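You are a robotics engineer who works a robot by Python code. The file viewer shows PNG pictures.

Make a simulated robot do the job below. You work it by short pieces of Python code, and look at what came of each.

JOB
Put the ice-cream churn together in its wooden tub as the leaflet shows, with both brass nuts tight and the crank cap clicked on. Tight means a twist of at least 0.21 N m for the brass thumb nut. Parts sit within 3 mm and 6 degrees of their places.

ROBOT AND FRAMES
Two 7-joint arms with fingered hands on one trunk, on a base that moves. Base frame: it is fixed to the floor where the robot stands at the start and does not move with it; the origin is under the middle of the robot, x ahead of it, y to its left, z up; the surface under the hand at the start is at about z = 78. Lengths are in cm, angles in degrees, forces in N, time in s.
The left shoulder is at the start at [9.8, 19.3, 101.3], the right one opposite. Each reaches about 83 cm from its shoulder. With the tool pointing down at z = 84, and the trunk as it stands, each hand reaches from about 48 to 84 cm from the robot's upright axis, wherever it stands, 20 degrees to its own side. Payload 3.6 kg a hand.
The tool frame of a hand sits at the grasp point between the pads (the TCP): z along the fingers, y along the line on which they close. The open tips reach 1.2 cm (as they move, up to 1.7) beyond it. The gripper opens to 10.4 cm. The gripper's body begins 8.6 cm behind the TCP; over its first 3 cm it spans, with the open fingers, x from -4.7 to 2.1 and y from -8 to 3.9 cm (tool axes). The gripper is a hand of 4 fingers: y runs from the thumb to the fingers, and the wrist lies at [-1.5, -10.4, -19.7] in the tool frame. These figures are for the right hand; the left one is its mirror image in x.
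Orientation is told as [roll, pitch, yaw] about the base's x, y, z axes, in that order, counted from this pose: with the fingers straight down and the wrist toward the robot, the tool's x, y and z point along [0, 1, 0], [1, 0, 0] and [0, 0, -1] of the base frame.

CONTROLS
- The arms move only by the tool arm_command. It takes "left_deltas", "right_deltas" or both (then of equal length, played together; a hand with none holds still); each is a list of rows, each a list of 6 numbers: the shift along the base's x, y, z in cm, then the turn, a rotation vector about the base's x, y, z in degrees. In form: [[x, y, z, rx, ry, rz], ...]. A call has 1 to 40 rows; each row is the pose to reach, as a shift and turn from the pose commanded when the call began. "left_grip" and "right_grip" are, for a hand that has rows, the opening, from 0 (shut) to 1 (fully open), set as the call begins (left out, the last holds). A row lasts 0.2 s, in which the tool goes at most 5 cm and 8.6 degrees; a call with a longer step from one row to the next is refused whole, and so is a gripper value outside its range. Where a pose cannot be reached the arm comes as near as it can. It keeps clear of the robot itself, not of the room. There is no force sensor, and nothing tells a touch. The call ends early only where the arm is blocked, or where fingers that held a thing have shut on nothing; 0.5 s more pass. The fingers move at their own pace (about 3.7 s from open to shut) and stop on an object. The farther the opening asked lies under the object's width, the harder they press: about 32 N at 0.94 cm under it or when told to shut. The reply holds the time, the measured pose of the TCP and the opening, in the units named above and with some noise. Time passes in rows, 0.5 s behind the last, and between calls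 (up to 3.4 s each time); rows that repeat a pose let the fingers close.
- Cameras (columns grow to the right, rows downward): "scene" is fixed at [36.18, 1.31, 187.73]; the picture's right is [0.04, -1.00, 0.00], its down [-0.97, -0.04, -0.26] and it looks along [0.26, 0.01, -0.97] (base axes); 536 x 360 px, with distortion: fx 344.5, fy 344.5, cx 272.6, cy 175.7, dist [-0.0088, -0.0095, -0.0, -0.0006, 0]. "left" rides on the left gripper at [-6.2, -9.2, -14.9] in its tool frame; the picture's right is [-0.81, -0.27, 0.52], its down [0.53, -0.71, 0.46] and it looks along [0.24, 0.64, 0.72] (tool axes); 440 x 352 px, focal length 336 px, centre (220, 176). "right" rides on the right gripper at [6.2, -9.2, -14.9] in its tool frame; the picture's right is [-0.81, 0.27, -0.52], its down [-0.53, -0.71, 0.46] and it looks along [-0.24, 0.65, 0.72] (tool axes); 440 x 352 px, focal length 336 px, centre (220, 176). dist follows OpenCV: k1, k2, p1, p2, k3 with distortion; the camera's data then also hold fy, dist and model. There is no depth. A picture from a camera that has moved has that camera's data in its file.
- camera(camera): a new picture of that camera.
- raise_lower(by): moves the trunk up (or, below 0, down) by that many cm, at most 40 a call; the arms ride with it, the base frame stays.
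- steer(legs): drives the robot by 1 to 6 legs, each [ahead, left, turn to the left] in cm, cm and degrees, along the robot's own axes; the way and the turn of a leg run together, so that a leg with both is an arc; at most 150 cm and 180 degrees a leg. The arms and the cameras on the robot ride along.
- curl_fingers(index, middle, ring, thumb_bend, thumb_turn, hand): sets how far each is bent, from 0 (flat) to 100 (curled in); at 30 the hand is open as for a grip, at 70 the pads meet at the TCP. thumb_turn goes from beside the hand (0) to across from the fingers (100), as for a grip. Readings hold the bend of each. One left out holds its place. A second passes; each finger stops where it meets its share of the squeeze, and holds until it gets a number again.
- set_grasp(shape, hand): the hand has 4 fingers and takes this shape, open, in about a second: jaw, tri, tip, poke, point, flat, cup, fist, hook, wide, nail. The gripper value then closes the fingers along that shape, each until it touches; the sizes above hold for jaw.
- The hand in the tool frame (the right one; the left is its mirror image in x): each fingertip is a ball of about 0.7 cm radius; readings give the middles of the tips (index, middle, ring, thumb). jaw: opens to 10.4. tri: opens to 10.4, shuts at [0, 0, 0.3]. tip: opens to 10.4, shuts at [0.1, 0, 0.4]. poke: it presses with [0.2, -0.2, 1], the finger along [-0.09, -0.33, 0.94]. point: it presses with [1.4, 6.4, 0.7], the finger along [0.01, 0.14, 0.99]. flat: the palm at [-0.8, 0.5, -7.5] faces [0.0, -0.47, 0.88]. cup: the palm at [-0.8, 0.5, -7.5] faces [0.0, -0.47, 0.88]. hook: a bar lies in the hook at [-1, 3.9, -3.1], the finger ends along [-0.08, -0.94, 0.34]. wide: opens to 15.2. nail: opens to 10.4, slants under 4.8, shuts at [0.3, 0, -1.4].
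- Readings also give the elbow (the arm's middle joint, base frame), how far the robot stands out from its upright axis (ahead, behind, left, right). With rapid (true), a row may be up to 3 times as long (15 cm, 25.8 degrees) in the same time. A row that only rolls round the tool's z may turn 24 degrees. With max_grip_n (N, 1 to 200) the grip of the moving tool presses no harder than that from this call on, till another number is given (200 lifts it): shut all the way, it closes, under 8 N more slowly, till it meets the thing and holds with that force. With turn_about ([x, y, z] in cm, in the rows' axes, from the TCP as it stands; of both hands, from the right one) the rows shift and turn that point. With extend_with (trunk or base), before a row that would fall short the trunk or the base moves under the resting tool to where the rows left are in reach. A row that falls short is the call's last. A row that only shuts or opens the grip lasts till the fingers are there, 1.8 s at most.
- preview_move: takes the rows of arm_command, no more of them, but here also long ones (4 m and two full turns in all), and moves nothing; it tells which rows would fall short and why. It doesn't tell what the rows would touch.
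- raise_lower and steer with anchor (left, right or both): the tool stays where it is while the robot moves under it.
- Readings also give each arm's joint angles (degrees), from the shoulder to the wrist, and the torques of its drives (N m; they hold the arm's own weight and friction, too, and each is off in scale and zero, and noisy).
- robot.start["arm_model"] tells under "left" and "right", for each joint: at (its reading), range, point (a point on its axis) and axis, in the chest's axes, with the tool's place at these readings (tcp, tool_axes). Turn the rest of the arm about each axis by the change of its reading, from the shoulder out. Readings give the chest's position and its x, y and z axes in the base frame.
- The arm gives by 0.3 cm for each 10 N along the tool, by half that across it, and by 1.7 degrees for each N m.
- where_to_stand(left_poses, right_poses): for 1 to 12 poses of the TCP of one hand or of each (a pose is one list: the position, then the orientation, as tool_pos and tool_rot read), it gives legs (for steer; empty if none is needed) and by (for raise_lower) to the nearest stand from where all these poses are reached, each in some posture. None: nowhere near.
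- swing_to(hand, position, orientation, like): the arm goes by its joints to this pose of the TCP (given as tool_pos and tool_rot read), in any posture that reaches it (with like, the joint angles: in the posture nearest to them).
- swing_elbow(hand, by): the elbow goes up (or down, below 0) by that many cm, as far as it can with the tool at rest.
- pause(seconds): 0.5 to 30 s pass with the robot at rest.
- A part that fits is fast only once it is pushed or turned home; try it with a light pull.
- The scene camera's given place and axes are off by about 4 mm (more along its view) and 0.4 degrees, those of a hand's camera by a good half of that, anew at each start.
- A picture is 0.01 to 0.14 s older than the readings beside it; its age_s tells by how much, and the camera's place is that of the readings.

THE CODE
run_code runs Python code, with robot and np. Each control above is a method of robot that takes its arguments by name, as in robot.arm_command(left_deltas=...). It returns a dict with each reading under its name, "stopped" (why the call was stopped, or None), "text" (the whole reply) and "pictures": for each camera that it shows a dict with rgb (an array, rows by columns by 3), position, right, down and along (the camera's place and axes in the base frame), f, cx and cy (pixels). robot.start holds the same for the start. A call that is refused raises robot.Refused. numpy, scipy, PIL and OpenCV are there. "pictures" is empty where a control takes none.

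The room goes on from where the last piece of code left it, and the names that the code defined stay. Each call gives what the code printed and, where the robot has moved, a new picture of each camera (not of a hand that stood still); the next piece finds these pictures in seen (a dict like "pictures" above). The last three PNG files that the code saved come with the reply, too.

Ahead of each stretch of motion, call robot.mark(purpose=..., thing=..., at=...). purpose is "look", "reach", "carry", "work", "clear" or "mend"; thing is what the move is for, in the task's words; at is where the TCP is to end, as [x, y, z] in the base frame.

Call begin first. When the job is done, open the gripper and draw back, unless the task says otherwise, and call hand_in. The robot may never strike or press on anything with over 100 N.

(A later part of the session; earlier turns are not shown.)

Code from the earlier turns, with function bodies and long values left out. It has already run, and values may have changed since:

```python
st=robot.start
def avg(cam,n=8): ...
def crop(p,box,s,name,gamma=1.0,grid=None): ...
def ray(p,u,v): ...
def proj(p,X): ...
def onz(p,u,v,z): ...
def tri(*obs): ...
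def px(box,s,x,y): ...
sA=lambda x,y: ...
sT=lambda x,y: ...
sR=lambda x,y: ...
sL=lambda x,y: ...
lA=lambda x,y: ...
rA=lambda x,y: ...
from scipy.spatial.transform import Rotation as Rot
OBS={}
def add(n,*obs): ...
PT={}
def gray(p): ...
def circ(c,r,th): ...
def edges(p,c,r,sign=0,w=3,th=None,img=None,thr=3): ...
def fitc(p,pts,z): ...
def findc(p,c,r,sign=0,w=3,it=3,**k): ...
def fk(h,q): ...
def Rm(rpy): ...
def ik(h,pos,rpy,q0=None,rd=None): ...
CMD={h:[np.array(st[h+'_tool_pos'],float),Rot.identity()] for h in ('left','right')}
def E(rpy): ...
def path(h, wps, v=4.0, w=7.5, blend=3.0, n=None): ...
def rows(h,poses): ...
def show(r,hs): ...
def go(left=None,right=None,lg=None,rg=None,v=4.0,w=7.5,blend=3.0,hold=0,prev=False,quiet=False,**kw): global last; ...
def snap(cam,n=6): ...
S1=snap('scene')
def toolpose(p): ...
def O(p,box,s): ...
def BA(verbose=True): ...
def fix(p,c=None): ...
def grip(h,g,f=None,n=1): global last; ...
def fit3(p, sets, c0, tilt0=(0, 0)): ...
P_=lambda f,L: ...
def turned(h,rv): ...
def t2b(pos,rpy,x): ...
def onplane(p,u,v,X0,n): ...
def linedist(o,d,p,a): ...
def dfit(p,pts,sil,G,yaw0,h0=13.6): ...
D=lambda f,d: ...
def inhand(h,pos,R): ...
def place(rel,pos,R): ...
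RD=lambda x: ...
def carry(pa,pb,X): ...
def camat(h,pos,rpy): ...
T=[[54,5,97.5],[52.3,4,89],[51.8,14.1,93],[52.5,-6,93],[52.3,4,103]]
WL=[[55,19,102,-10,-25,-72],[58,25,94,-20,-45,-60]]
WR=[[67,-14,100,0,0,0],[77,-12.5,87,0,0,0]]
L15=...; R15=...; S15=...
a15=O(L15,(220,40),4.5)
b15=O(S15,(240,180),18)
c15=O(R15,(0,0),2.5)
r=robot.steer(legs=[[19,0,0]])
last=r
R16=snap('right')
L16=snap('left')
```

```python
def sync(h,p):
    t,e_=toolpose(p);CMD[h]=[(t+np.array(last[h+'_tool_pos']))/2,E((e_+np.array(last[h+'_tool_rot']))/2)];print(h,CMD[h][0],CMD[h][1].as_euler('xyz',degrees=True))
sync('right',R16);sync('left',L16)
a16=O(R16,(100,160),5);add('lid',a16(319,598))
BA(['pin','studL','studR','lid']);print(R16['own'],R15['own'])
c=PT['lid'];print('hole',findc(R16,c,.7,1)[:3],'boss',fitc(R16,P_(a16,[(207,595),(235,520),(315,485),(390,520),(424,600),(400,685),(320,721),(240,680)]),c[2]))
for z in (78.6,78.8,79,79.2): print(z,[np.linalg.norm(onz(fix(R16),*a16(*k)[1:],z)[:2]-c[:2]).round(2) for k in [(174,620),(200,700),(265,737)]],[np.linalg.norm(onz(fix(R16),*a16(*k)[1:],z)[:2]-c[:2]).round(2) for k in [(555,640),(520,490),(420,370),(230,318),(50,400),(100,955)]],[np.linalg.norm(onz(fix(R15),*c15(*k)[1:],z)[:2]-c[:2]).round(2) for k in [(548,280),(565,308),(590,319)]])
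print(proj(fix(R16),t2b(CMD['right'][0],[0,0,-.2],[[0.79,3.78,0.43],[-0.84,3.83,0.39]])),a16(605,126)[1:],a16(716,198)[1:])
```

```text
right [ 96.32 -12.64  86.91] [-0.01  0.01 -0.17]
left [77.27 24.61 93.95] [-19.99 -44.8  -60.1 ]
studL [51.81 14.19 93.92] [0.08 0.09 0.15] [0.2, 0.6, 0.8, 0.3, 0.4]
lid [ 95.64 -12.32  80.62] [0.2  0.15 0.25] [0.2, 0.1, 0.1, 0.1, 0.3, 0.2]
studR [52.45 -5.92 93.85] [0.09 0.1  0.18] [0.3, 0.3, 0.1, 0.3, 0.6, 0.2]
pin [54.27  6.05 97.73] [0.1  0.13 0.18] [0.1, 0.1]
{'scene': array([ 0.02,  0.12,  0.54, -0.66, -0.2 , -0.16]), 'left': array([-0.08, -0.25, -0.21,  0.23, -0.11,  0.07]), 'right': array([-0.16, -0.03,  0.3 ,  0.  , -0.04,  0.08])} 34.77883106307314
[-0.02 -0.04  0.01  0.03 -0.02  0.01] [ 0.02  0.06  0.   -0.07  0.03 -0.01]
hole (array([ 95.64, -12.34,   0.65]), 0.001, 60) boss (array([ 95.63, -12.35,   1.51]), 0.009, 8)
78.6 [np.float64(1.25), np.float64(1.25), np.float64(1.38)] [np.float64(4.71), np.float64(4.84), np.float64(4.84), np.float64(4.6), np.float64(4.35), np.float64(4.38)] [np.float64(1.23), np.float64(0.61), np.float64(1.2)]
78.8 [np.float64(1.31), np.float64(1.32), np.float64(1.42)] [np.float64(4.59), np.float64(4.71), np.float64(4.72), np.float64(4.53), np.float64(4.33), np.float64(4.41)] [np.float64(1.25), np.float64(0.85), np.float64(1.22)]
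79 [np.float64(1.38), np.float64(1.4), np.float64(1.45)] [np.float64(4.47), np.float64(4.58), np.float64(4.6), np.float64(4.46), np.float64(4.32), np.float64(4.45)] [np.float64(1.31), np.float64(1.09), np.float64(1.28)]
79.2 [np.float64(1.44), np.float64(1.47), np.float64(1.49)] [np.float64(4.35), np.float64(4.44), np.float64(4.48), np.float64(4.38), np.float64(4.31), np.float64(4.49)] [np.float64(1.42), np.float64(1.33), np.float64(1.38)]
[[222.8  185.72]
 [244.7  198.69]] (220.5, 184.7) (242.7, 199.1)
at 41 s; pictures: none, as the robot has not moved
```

```python
robot.mark(purpose='reach',thing='lid',at=[95.65,-12.42,80.35])
go(right=[[95.65,-12.42,83,0,0,0],[95.65,-12.42,80.35,0,0,0]],v=1.5,blend=1,rg=0.45)
R17=snap('right');print(toolpose(R17))
grip('right',0.19,n=2)
R18=snap('right');print(toolpose(R18))
crop(R17,(100,130,300,352),4,'a.png',grid=10,gamma=.6);crop(R18,(100,130,300,352),4,'b.png',grid=10,gamma=.6)
```

```text
t 42.3 stopped None chest [27.57, -0.11, 102.45]
right [95.81, -12.41, 80.29] [-0.1, -0.1, -0.2] cmd [ 95.65 -12.42  80.35] open 4.62 bend [52.0, 52.0, 95.0, 52.0, 100.0] 
  tips [[0.78, 2.97, 0.36], [-0.84, 3.0, 0.42], [-2.53, -0.75, -5.49], [0.01, -3.08, 0.35]] 
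  q [119.0, 18.7, -73.7, 52.6, -125.2, 64.8, -144.4] tq [29.07, -0.82, 3.28, 2.24, -0.27, -0.41, 0.14]
(array([ 95.59, -12.42,  80.3 ]), array([ 0.13, -0.05, -0.23]))
t 43.6 stopped None chest [27.58, -0.11, 102.45]
right [95.81, -12.41, 80.27] [-0.1, 0.0, -0.2] cmd [ 95.65 -12.42  80.35] open 2.23 bend [62.0, 61.0, 99.0, 62.0, 100.0] 
  tips [[1.02, 1.82, 0.36], [-0.89, 1.89, 0.39], [-2.48, -0.7, -6.26], [0.0, -1.87, 0.17]] 
  q [119.0, 18.6, -73.7, 52.5, -125.2, 64.8, -144.4] tq [29.93, -0.27, 3.55, 2.17, -0.32, -0.53, 0.11]
(array([ 95.59, -12.43,  80.28]), array([ 0.11, -0.01, -0.22]))
at 44 s; pictures: scene, right, a.png, b.png
```

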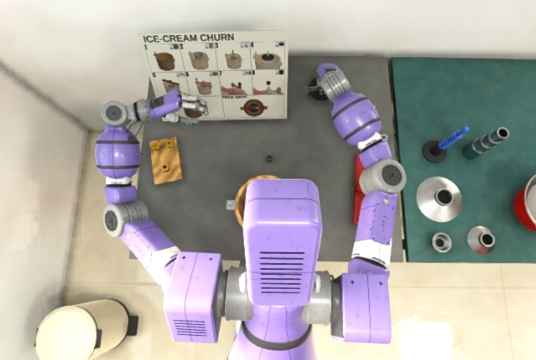

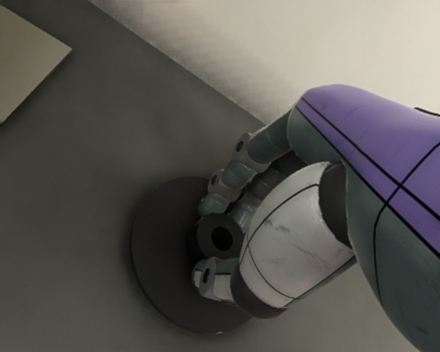

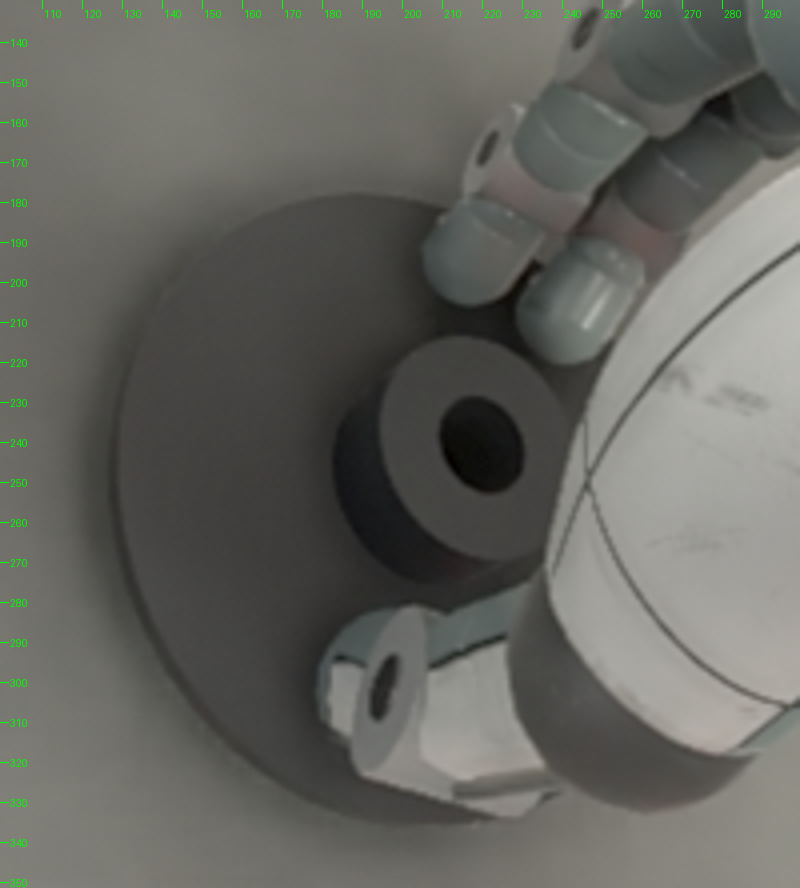

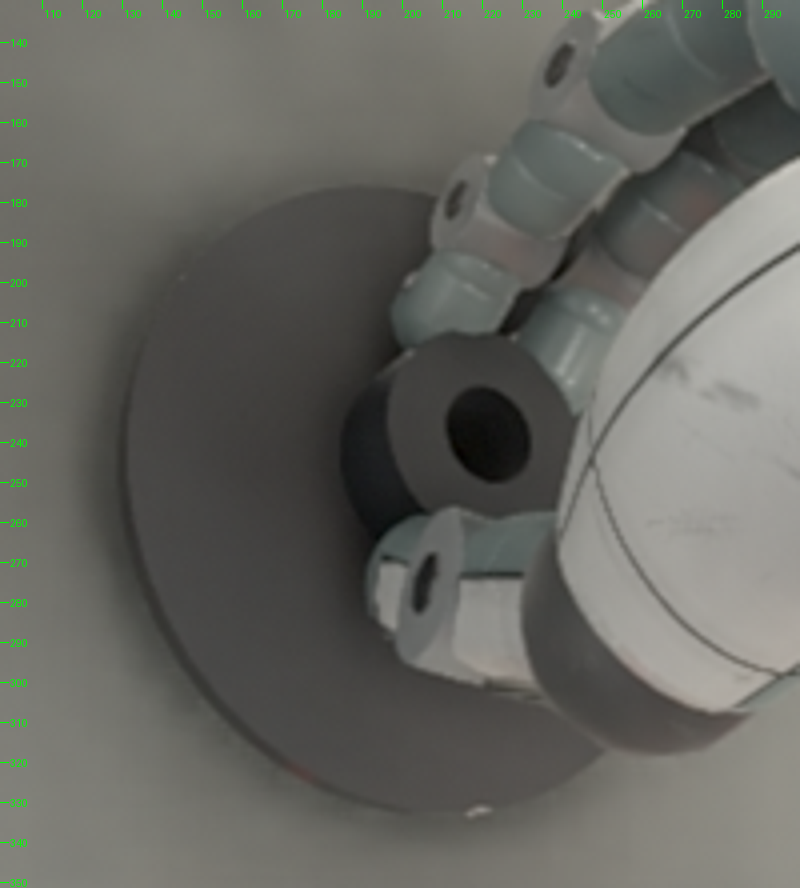

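```python
a17=O(R17,(100,130),4);add('lid',a17(482,444))
robot.mark(purpose='carry',thing='lid',at=[52.25,4.1,90.8])
go(right=[[95.65,-12.42,82.5],[93,-12.4,87]],v=1.6,blend=1.5)
R19=snap('right');crop(R19,(100,130,300,352),4,'a.png',grid=10,gamma=.6)
d=np.abs(gray(R19)[228:250,212:232].mean()/gray(R19)[215:225,205:225].mean()-gray(R18)[228:250,212:232].mean()/gray(R18)[215:225,205:225].mean());print(d)
if last['right_opening']>2.1 and d<.15:
    r=robot.steer(legs=[[-19,0,0]]);last=r;print(r['stopped'],r['robot x, y, heading']);show(r,['left','right'])
    R20=snap('right');L20=snap('left');S20=snap('scene');sync('right',R20);sync('left',L20)
    crop(L20,(220,90,420,270),6,'b.png',grid=10);crop(R20,(100,130,300,352),4,'c.png',grid=10,gamma=.6)
```

```text
t 45.3 stopped None chest [27.58, -0.12, 102.45]
right [92.98, -12.39, 86.94] [-0.1, -0.1, -0.2] cmd [ 93.  -12.4  87. ] open 2.4 bend [61.0, 62.0, 100.0, 61.0, 100.0] 
  tips [[1.02, 1.82, 0.36], [-0.89, 1.89, 0.39], [-2.52, -0.38, -6.61], [0.08, -1.95, 0.2]] 
  q [124.2, 23.4, -72.5, 63.9, -123.1, 74.2, -140.5] tq [29.31, -1.4, 4.19, 1.51, -0.3, -0.54, 0.08]
0.19300407291760668
at 45 s; pictures: scene, right, a.png
```

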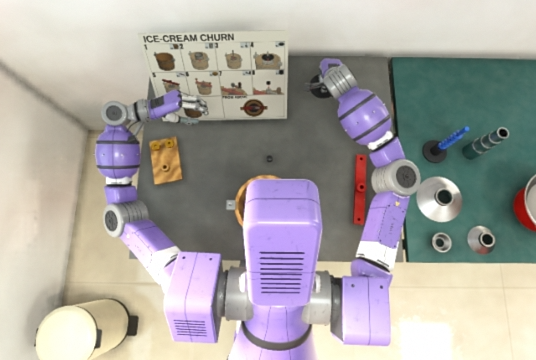

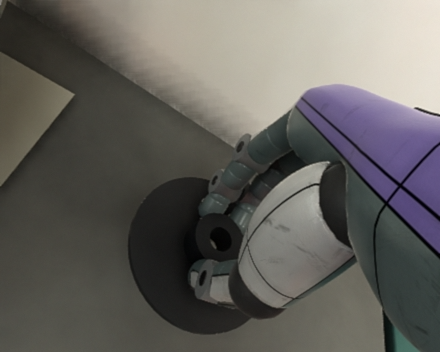

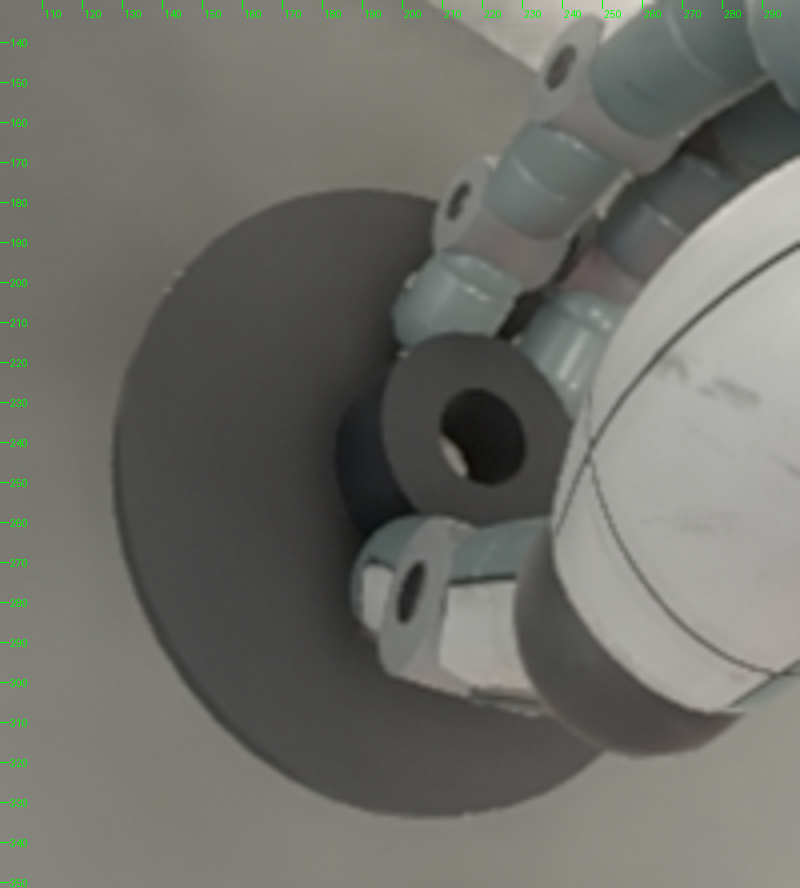

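```python
r=robot.steer(legs=[[-19.3,0,0]]);last=r;print(r['stopped'],r['robot x, y, heading']);show(r,['left','right'])
R20=snap('right');L20=snap('left');S20=snap('scene');sync('right',R20);sync('left',L20)
crop(L20,(220,90,420,270),6,'b.png',grid=10);crop(R20,(100,130,300,352),4,'c.png',grid=10,gamma=.6)
```

```text
None [0.67, 0.08, -0.1]
t 47.1 stopped None chest [8.36, -0.02, 102.29]
left [58.01, 24.75, 93.98] [-19.9, -44.8, -60.0] cmd [77.27 24.61 93.95] open 3.78 bend [56.0, 56.0, 95.0, 55.0, 100.0] 
  tips [[-0.89, 2.39, 0.44], [0.94, 2.43, 0.35], [2.42, -0.71, -5.47], [0.02, -2.7, 0.34]] 
  q [89.6, 52.1, -25.5, 69.5, 135.5, -80.6, -54.2] tq [10.27, 6.05, 3.75, 3.03, 1.35, 0.53, 0.16]
right [73.68, -12.28, 87.18] [-0.1, -0.1, -0.1] cmd [ 93.  -12.4  87. ] open 2.4 bend [61.0, 62.0, 100.0, 61.0, 100.0] 
  tips [[1.02, 1.82, 0.36], [-0.89, 1.89, 0.39], [-2.52, -0.38, -6.61], [0.08, -1.95, 0.2]] 
  q [124.2, 23.3, -72.5, 63.7, -123.0, 74.2, -140.6] tq [29.09, -1.04, 4.04, 1.84, -0.38, -0.53, 0.13]
right [ 73.7  -12.21  87.15] [-0.03 -0.06 -0.05]
left [58.02 24.71 94.01] [-19.82 -44.9  -60.12]
at 47 s; pictures: scene, right, left, b.png, c.png
```

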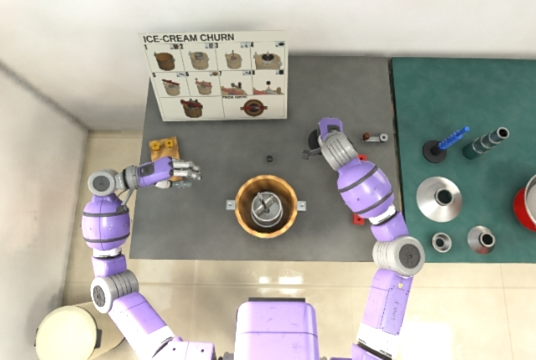

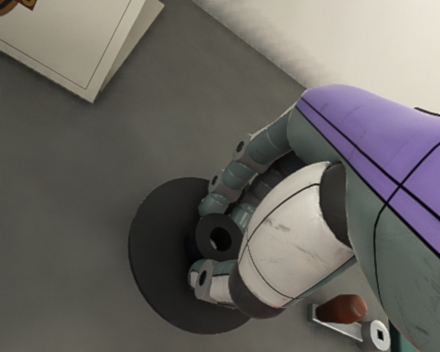

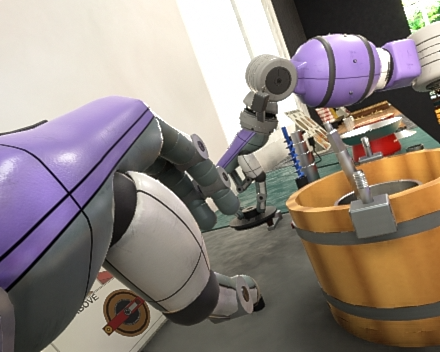

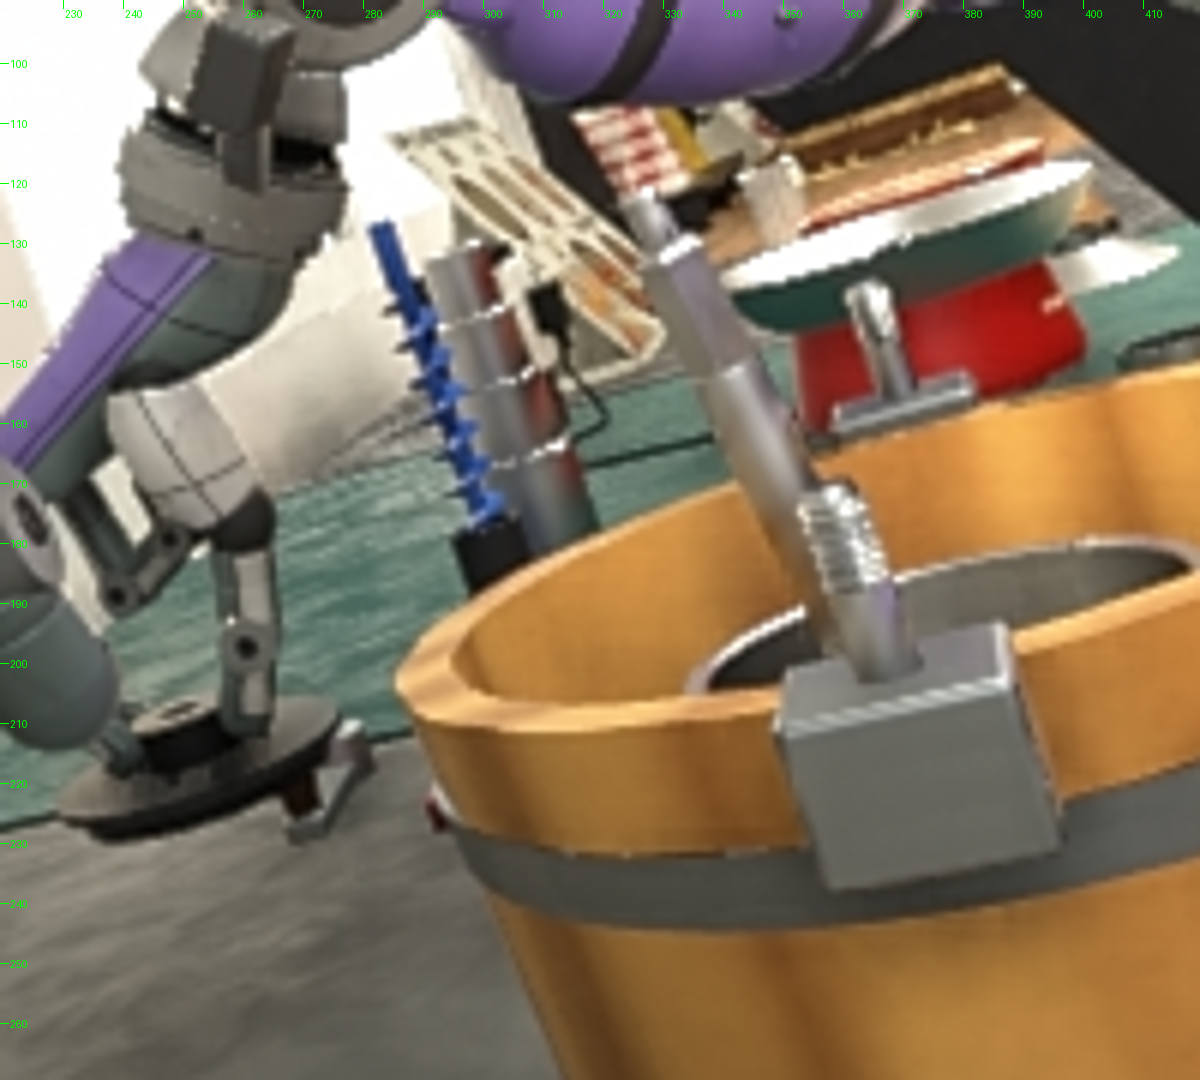

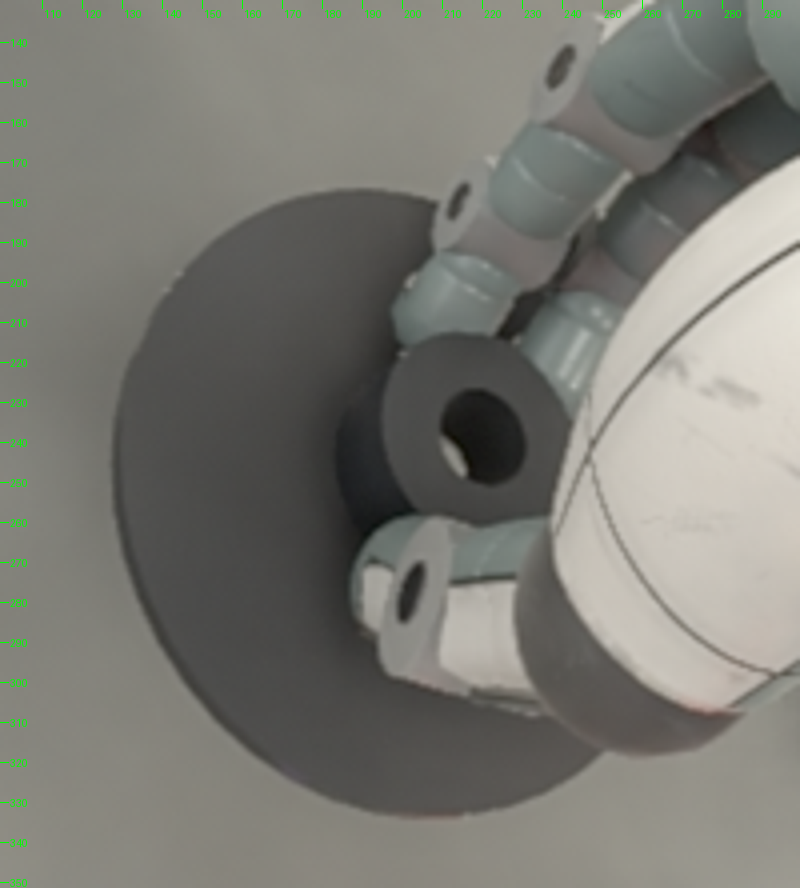

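```python
b20=O(L20,(220,90),6);c20=O(R20,(100,130),4)
add('pin',b20(640,197));add('studL',b20(826,488));add('studR',b20(867,287));add('lug1',b20(775,722));add('lug2',b20(1012,681));add('lug3',b20(1003,622))
add('lid20',b20(181,711),c20(483,436))
BA(['pin','studL','studR','lid','lid20'])
disc=P_(c20,[(420,196),(355,188),(270,207),(190,268),(140,345),(118,440),(130,560),(175,670),(250,758),(340,806),(430,817),(520,800),(590,760)])
boss=P_(c20,[(382,415),(400,363),(460,333),(530,358),(565,400),(395,475),(425,513)])
hole=P_(c20,[(440,428),(452,397),(475,388),(510,403),(526,443),(515,476),(491,485),(458,470)])
c,ax,rs=fit3(R20,[(disc,4.4,-1.4),(boss,1.5,0),(hole,.65,0)],PT['lid20']);print(c,ax*100,rs)
def axR(ax): 
    v=np.cross([0,0,1],ax);return Rot.from_rotvec(v/max(np.linalg.norm(v),1e-9)*np.arccos(min(1,ax[2])))
lidc,lidax=c,ax
from PIL import ImageDraw
def over(p,box,s,name,curves,gamma=1.):
    im=crop(p,box,s,None,gamma,10);d=ImageDraw.Draw(im);q=fix(p)
    for i,C_ in enumerate(curves):
        uv=(proj(q,C_)+.5-box[:2])*s;col=[(255,0,0),(0,255,255),(255,255,0),(255,0,255),(0,255,0)][i%5]
        if len(uv)==1: x,y=uv[0];d.line([(x-6,y),(x+6,y)],fill=col);d.line([(x,y-6),(x,y+6)],fill=col)
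        else: d.line([tuple(a) for a in uv],fill=col)
    im.save(name)
def ring(c,r,ax=(0,0,1)): return np.array(c)+axR(np.array(ax,float)).apply(circ([0,0,0],r,np.linspace(0,2*np.pi,60)))
over(L20,(215,130,295,240),9,'a.png',[[c,c+7*ax],ring(c-1.4*ax,4.4,ax),ring(c-2.6*ax,3.7,ax)],.7)
crop(R20,(290,280,410,352),9,'b.png',grid=10)
```

```text
studL [51.79 14.21 93.95] [0.07 0.08 0.13] [0.2, 0.7, 0.9, 0.3, 0.3, 0.2]
lid [ 95.6  -12.27  80.64] [0.18 0.15 0.23] [0.2, 0.1, 0.1, 0.0, 0.3, 0.1, 0.1]
studR [52.43 -5.87 93.88] [0.09 0.09 0.16] [0.2, 0.3, 0.1, 0.3, 0.6, 0.3, 0.1]
pin [54.21  6.08 97.75] [0.09 0.12 0.15] [0.5, 0.0, 0.5]
lid20 [ 74.   -12.11  87.17] [0.17 0.2  0.21] [0.2, 0.1]
{'scene': array([-0.  ,  0.18,  0.58, -0.64, -0.21, -0.17]), 'left': array([-0.09, -0.24, -0.23,  0.22, -0.12,  0.06]), 'right': array([-0.19, -0.1 ,  0.27, -0.02, -0.05,  0.07])} 38.03348755560674
[ 73.81 -12.    87.46] [-0.59  2.07 99.98] 0.035
at 47 s; pictures: a.png, b.png
```

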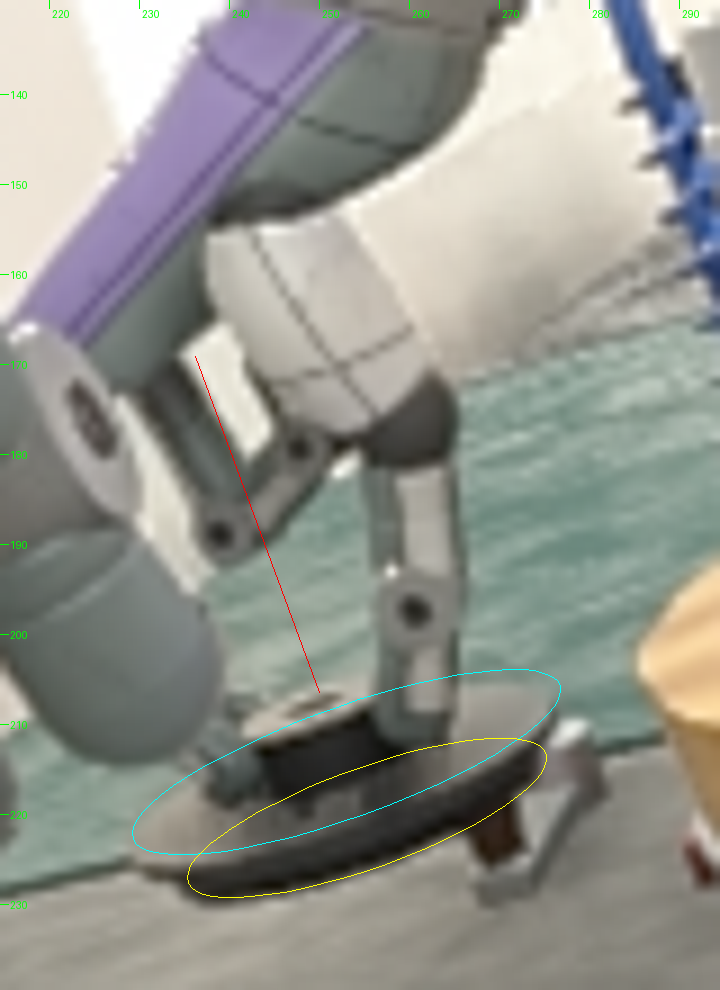

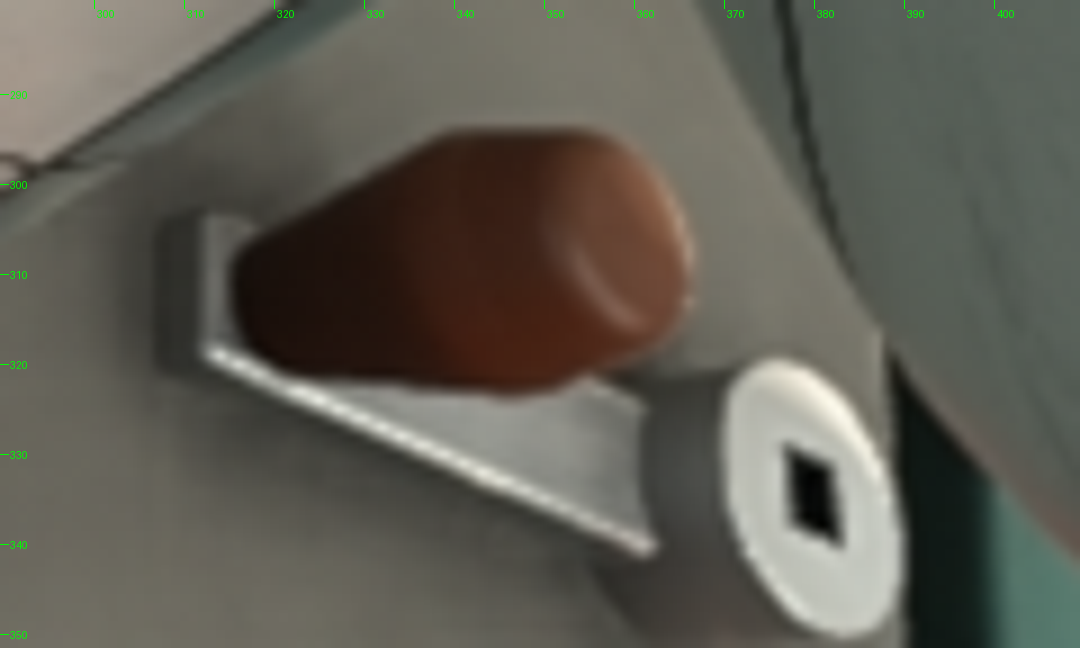

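```python
b20r=O(R20,(290,280),9);add('crank',b20r(814,495));add('knob',b20r(621,236))
lidc=np.array([73.9,-12.06,87.32]);lidax=np.array([0,.01,1.]);lidax/=np.linalg.norm(lidax)
rel=inhand('right',lidc,axR(lidax))
FOOT=np.array([52.15,4.15,79.6]);dirn=PT['pin']-FOOT;LEN=np.linalg.norm(dirn);dirn/=LEN;print(LEN,dirn)
W=[[67,-7,102,0,0,15],place(rel,PT['pin']+4.3*dirn,axR(dirn)*E([0,0,35])),place(rel,PT['pin']+3.4*dirn,axR(dirn)*E([0,0,35]))]
print(np.array(W));r=go(right=W,prev=True)
if 'every row is in reach' in r['text']:
    go(right=W,v=3,w=6,blend=5)
    R21=snap('right');L21=snap('left');S21=snap('scene');print(toolpose(R21))
    crop(L21,(250,50,420,200),7,'a.png',grid=10,gamma=.7);crop(R21,(0,130,300,352),4,'b.png',grid=10,gamma=.6);crop(S21,(220,160,315,245),10,'c.png',grid=10,gamma=.7)
```

```text
18.36453358348718 [0.11 0.1  0.99]
[[ 67.    -7.   102.     0.     0.    15.  ]
 [ 54.59   6.27 101.86  -0.72   8.67  34.85]
 [ 54.49   6.18 100.97  -0.72   8.67  34.85]]
every row is in reach
right fingertips at the last pose, as now bent (base frame): [[55.5, 7.9, 100.2], [56.7, 6.5, 100.3], [56.5, 4.5, 107.5], [53.0, 5.1, 101.0]]
t 50.2 stopped None chest [8.37, -0.03, 102.25]
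right [54.44, 6.07, 100.84] [-0.7, 8.8, 34.7] cmd [ 54.49   6.18 100.97] open 2.4 bend [61.0, 62.0, 100.0, 61.0, 100.0] 
  tips [[1.02, 1.82, 0.36], [-0.89, 1.89, 0.39], [-2.52, -0.38, -6.61], [0.08, -1.95, 0.2]] 
  q [140.2, 12.4, -68.4, 83.2, -97.7, 93.2, -144.0] tq [25.1, 0.66, 4.7, -0.6, -0.25, -0.38, 0.08]
(array([ 54.29,   6.07, 100.92]), array([-0.55,  8.88, 34.64]))
at 50 s; pictures: scene, right, a.png, b.png, c.png
```

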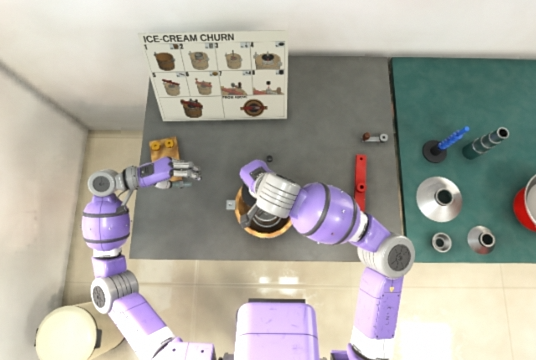

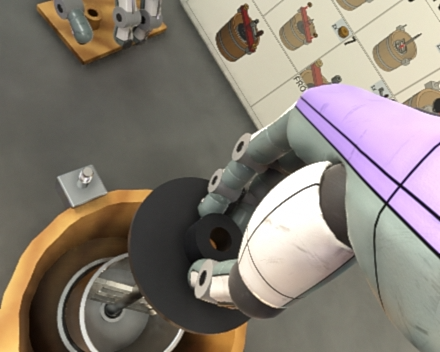

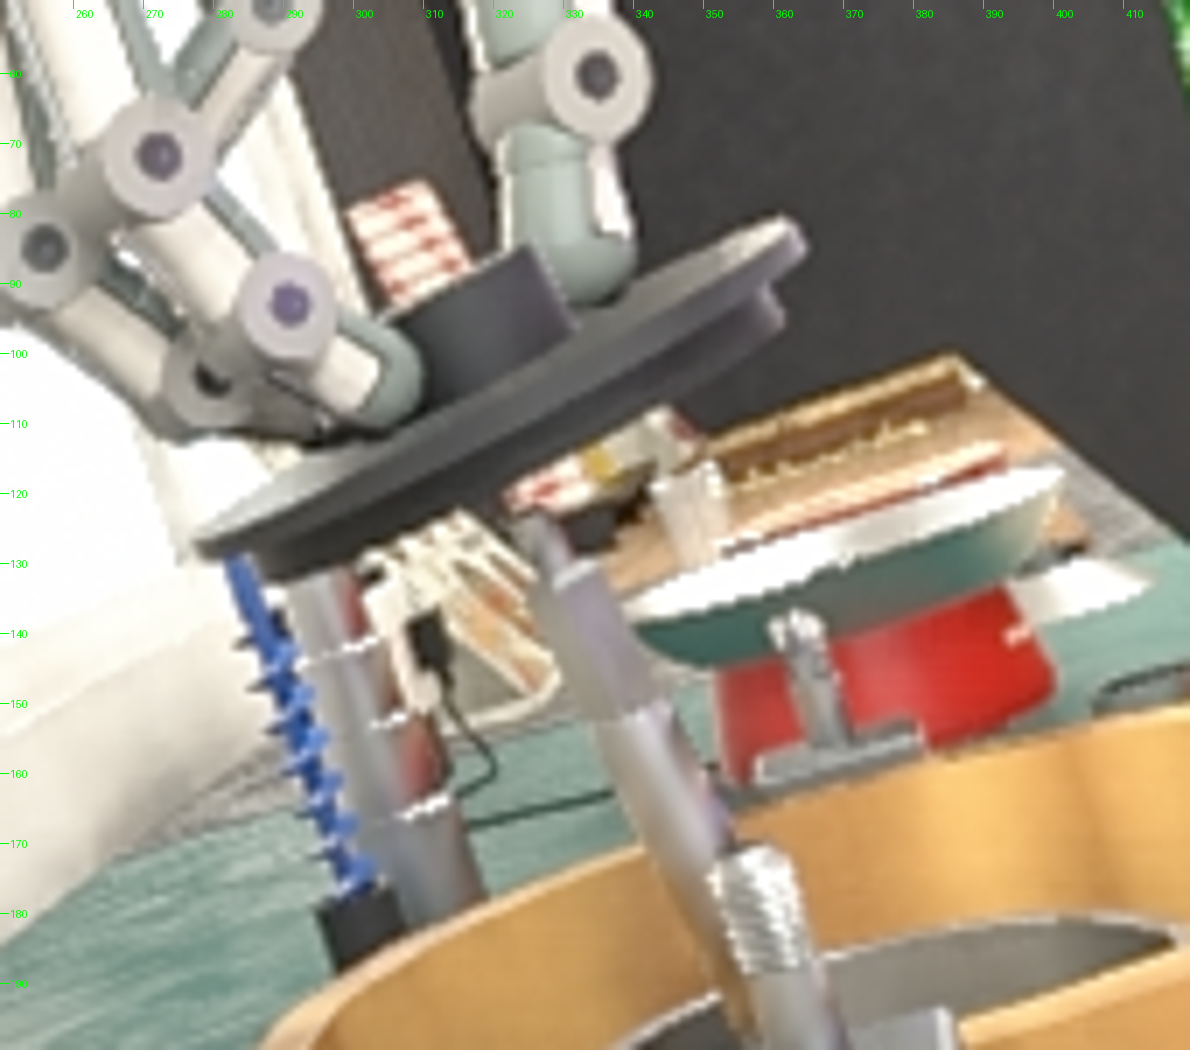

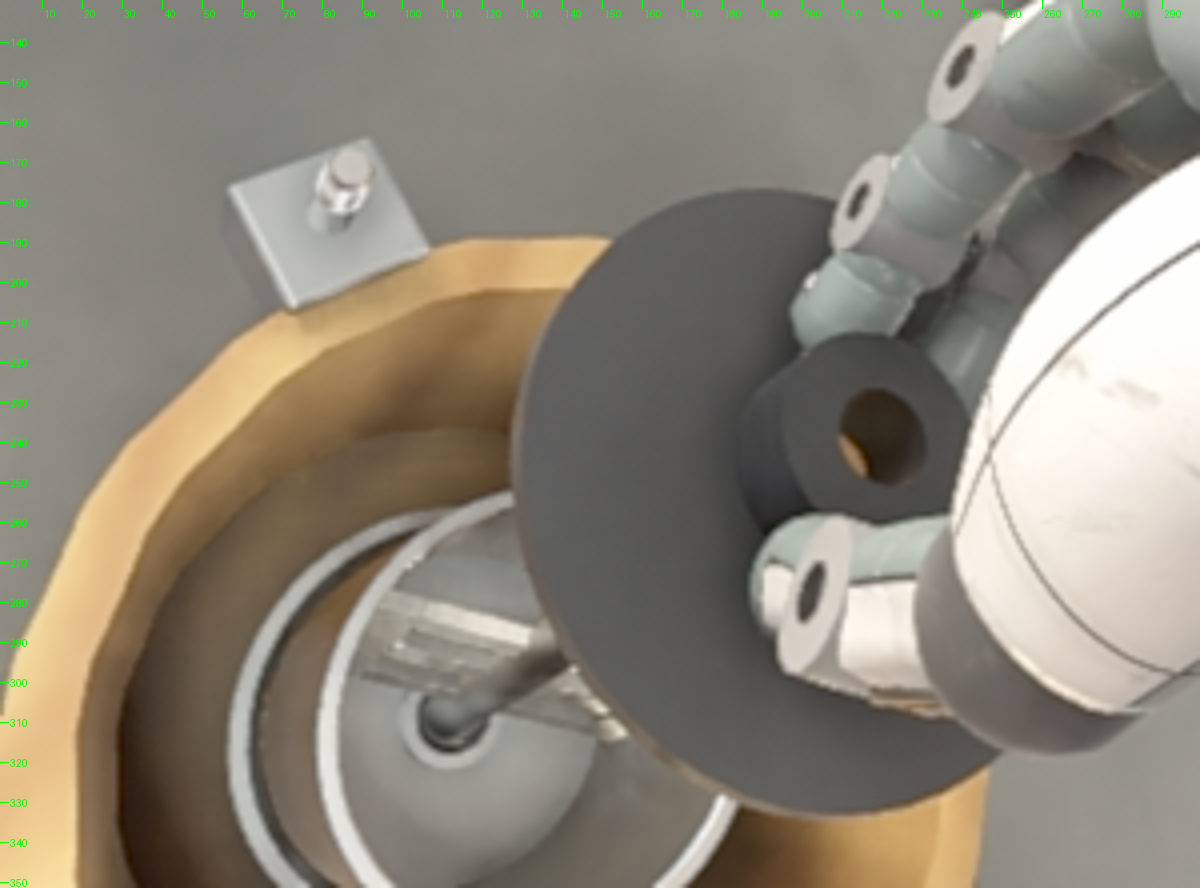

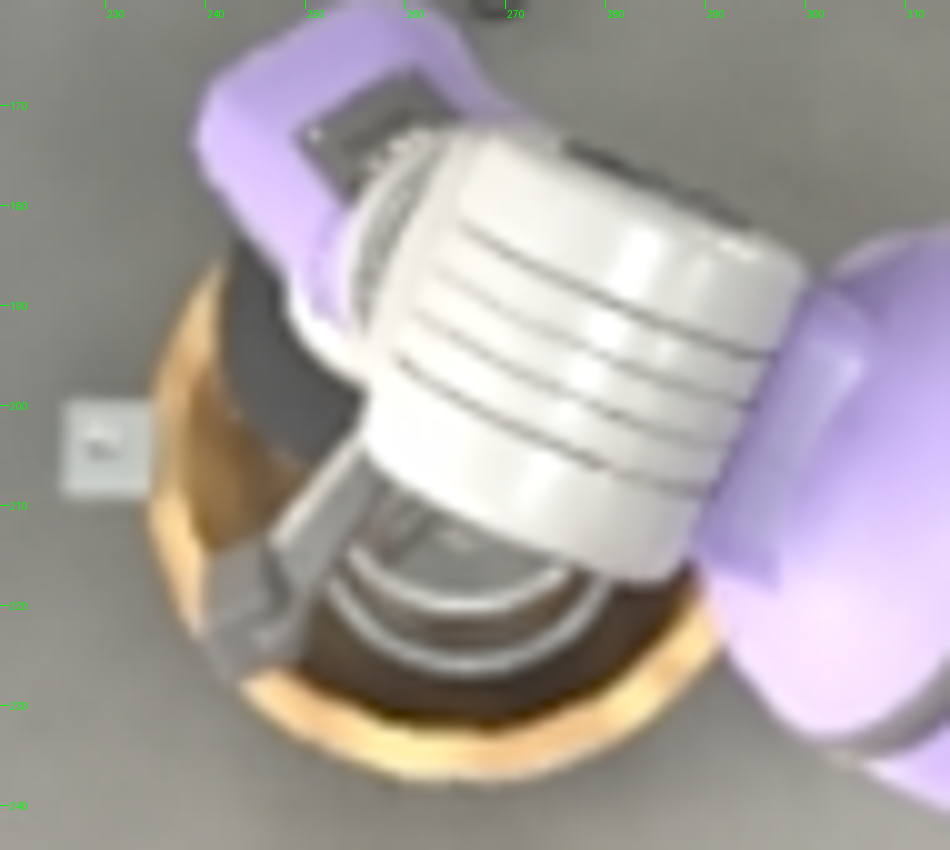

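```python
a21=O(L21,(250,50),7);b21=O(R21,(0,130),4)
add('studL',b21(350,166),a21(745,853));add('lug1',b21(368,137));add('lug2',b21(229,187));add('lug3',b21(293,308));add('pin',a21(535,519));add('studR',a21(796,618))
add('lid21',b21(883,436),a21(458,283))
BA(['pin','studL','studR','lid21']);print(R21['own'],L21['own'])
X=carry(R20,R21,[lidc,lidc-2.55*lidax,lidc-1.6*lidax]);print(X)
dirn=PT['pin']-FOOT;dirn/=np.linalg.norm(dirn)
for x in list(X)+[PT['lid21']]:
    d=x-PT['pin'];print('along',d@dirn,'off',d-(d@dirn)*dirn)
ax=(X[0]-X[1])/2.55
over(L21,(250,50,420,200),7,'a.png',[[X[0],X[0]-12*ax],ring(X[0]-1.4*ax,4.4,ax),ring(X[1],3.7,ax),ring(X[0],1.5,ax)],.7)
over(R21,(60,130,300,352),5,'b.png',[[X[0],X[0]-22*ax],ring(X[0]-1.4*ax,4.4,ax),[PT['pin']]],.7)
over(S21,(220,160,315,245),10,'c.png',[ring(X[0]-1.6*ax,4.4,ax)],.7)
print(findc(R21,[52.2,4.1,89.15],4.2,-1,w=4,thr=8,th=np.arange(60,200,5))[:3])
```

```text
studL [51.81 14.19 94.08] [0.07 0.08 0.13] [0.2, 0.7, 0.9, 0.3, 0.5, 0.4, 0.6, 1.0]
studR [52.47 -5.88 94.01] [0.08 0.08 0.15] [0.3, 0.3, 0.1, 0.3, 0.6, 0.2, 0.2, 0.6]
pin [54.24  6.06 97.85] [0.08 0.12 0.14] [0.8, 0.0, 0.4, 0.4]
lid21 [ 54.28   6.39 101.29] [0.09 0.1  0.15] [0.6, 1.5]
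{'scene': array([ 0.07,  0.2 ,  0.55, -0.6 , -0.25, -0.22]), 'left': array([-0.16, -0.32, -0.31,  0.16, -0.14, -0.03]), 'right': array([-0.21, -0.15,  0.31,  0.07,  0.01,  0.13])} 47.0214561274768
[-0.03 -0.02  0.01  0.05  0.01  0.07] [ 0.03  0.03 -0.05 -0.03  0.04 -0.03]
[[ 54.4    6.3  101.05]
 [ 54.1    6.03  98.53]
 [ 54.21   6.13  99.47]]
along 3.2086271060231026 off [-0.2  -0.1   0.03]
along 0.658636474403146 off [-0.21 -0.1   0.03]
along 1.6086329842223421 off [-0.2  -0.1   0.03]
along 3.4362363713420505 off [-0.35 -0.03  0.04]
(array([52.17,  4.13,  4.23]), 0.006, 23)
at 50 s; pictures: a.png, b.png, c.png
```

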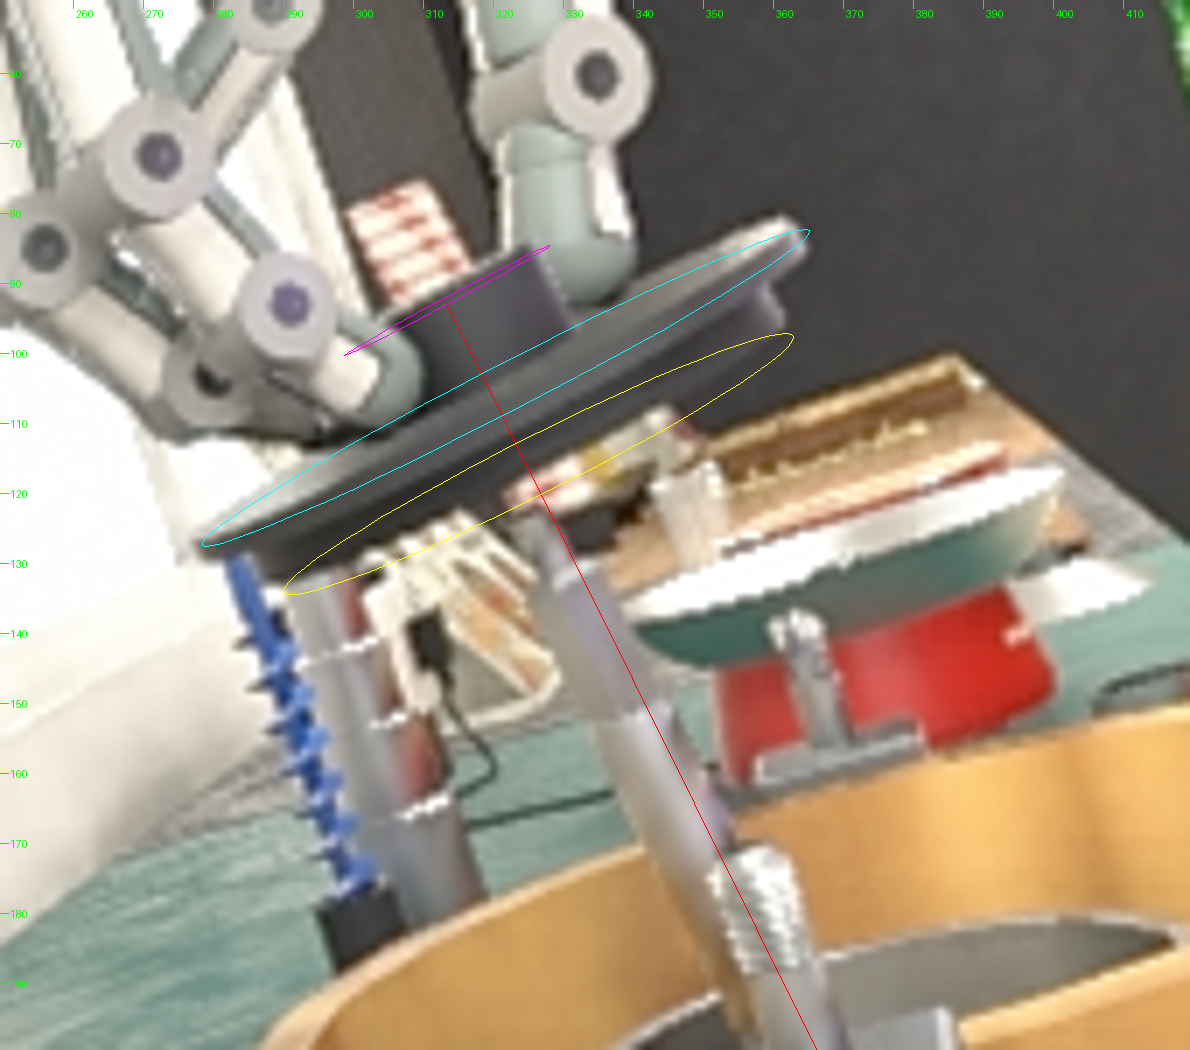

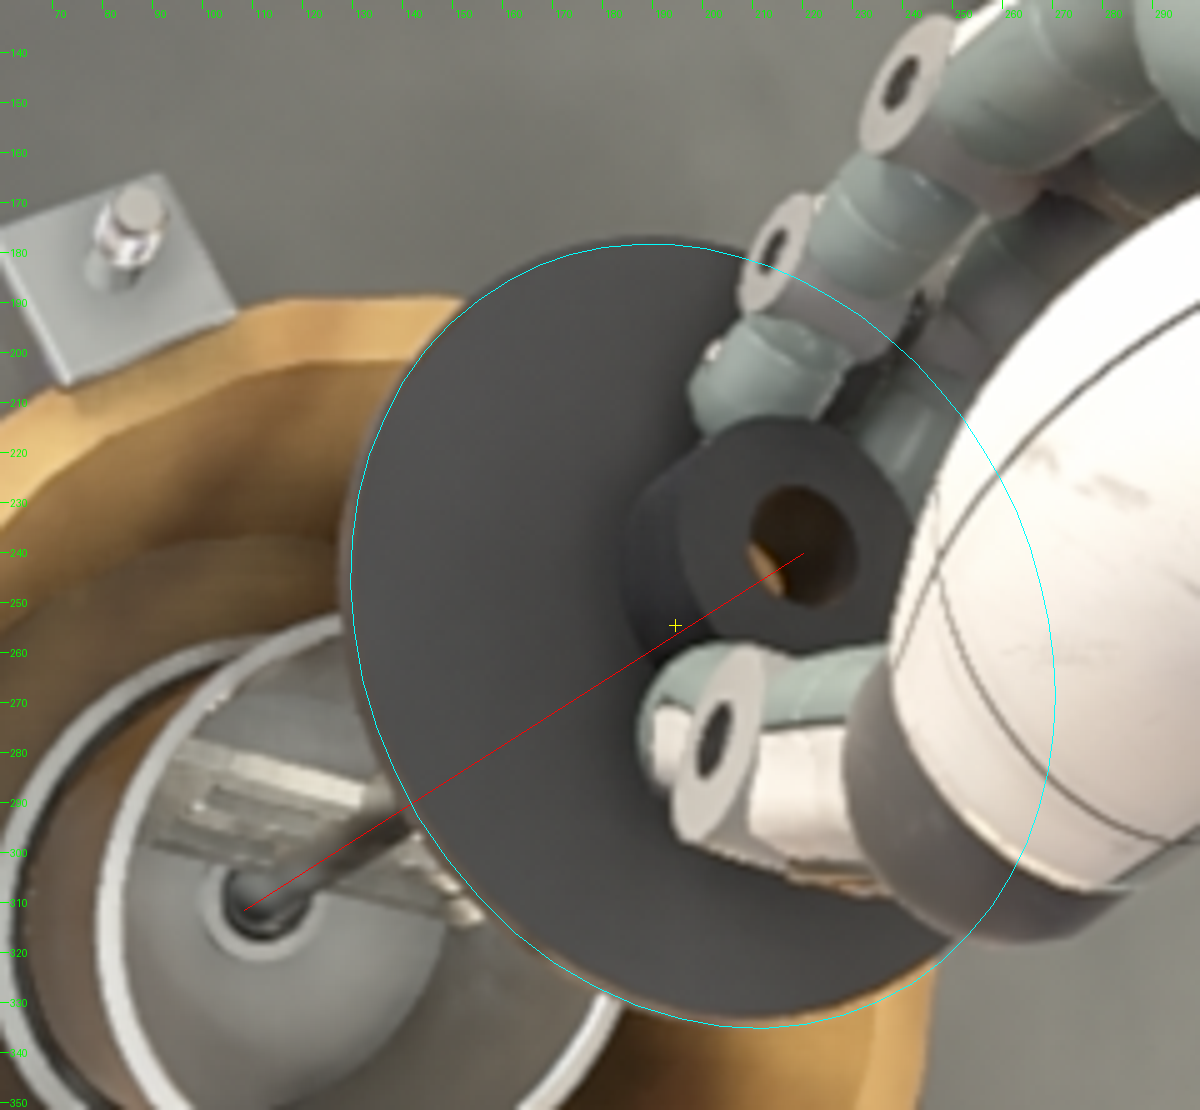

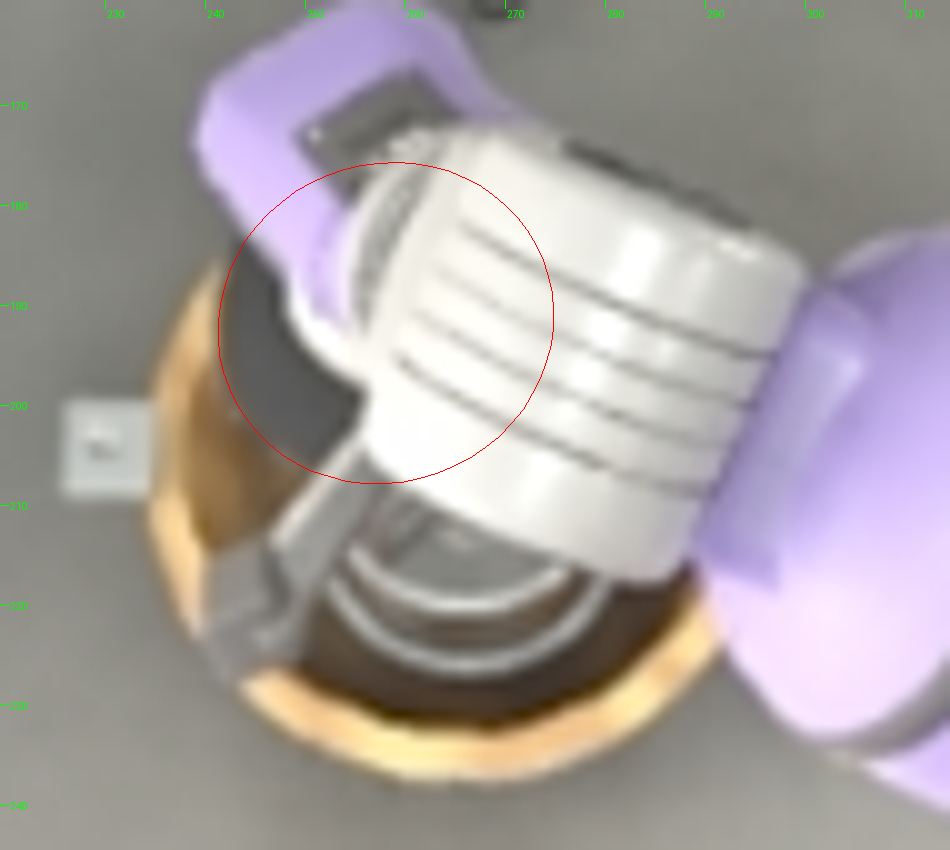

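```python
del OBS['lid21'];BA(['pin','studL','studR'])
rel=inhand('right',[54.48,6.34,101.2],axR(ax)*E([0,0,35]))
dirn=PT['pin']-FOOT;LEN=np.linalg.norm(dirn);dirn/=LEN
def onshaft(s,f,yaw=35):
    d=dirn*[f,f,1];d/=np.linalg.norm(d);return place(rel,FOOT+s*d,axR(d)*E([0,0,yaw]))
go(right=[onshaft(LEN+2.6,.98),onshaft(LEN+1.0,.97),onshaft(LEN-1.2,.85)],v=.7,blend=0)
R22=snap('right');L22=snap('left');print(toolpose(R22))
crop(L22,(250,70,420,220),6,'a.png',grid=10,gamma=.7);crop(R22,(60,130,300,352),4,'b.png',grid=10,gamma=.6)
```

```text
studL [51.79 14.2  94.01] [0.07 0.08 0.13] [0.2, 0.6, 0.9, 0.3, 0.5, 0.4, 0.4, 0.6]
studR [52.45 -5.88 93.94] [0.08 0.08 0.15] [0.3, 0.3, 0.1, 0.3, 0.6, 0.2, 0.2, 0.3]
pin [54.2   6.06 97.77] [0.08 0.12 0.14] [0.9, 0.1, 0.3, 0.6]
{'scene': array([ 0.02,  0.21,  0.56, -0.61, -0.22, -0.2 ]), 'left': array([-0.11, -0.25, -0.27,  0.23, -0.14,  0.02]), 'right': array([-0.16, -0.16,  0.22,  0.01, -0.06,  0.08])} 42.09415515685954
t 52.1 stopped None chest [8.35, -0.02, 102.26]
right [53.89, 5.56, 96.44] [-0.7, 7.6, 34.5] cmd [53.8   5.52 96.41] open 2.4 bend [61.0, 61.0, 100.0, 61.0, 100.0] 
  tips [[0.78, 1.75, 0.43], [-0.89, 1.89, 0.39], [-2.52, -0.38, -6.61], [0.02, -1.87, 0.29]] 
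  q [135.1, 16.5, -70.4, 92.2, -101.4, 89.6, -140.0] tq [23.69, -0.92, 4.57, 0.02, -0.38, -0.43, 0.13]
(array([53.72,  5.66, 96.42]), array([-0.57,  7.64, 34.59]))
at 52 s; pictures: scene, right, a.png, b.png
```

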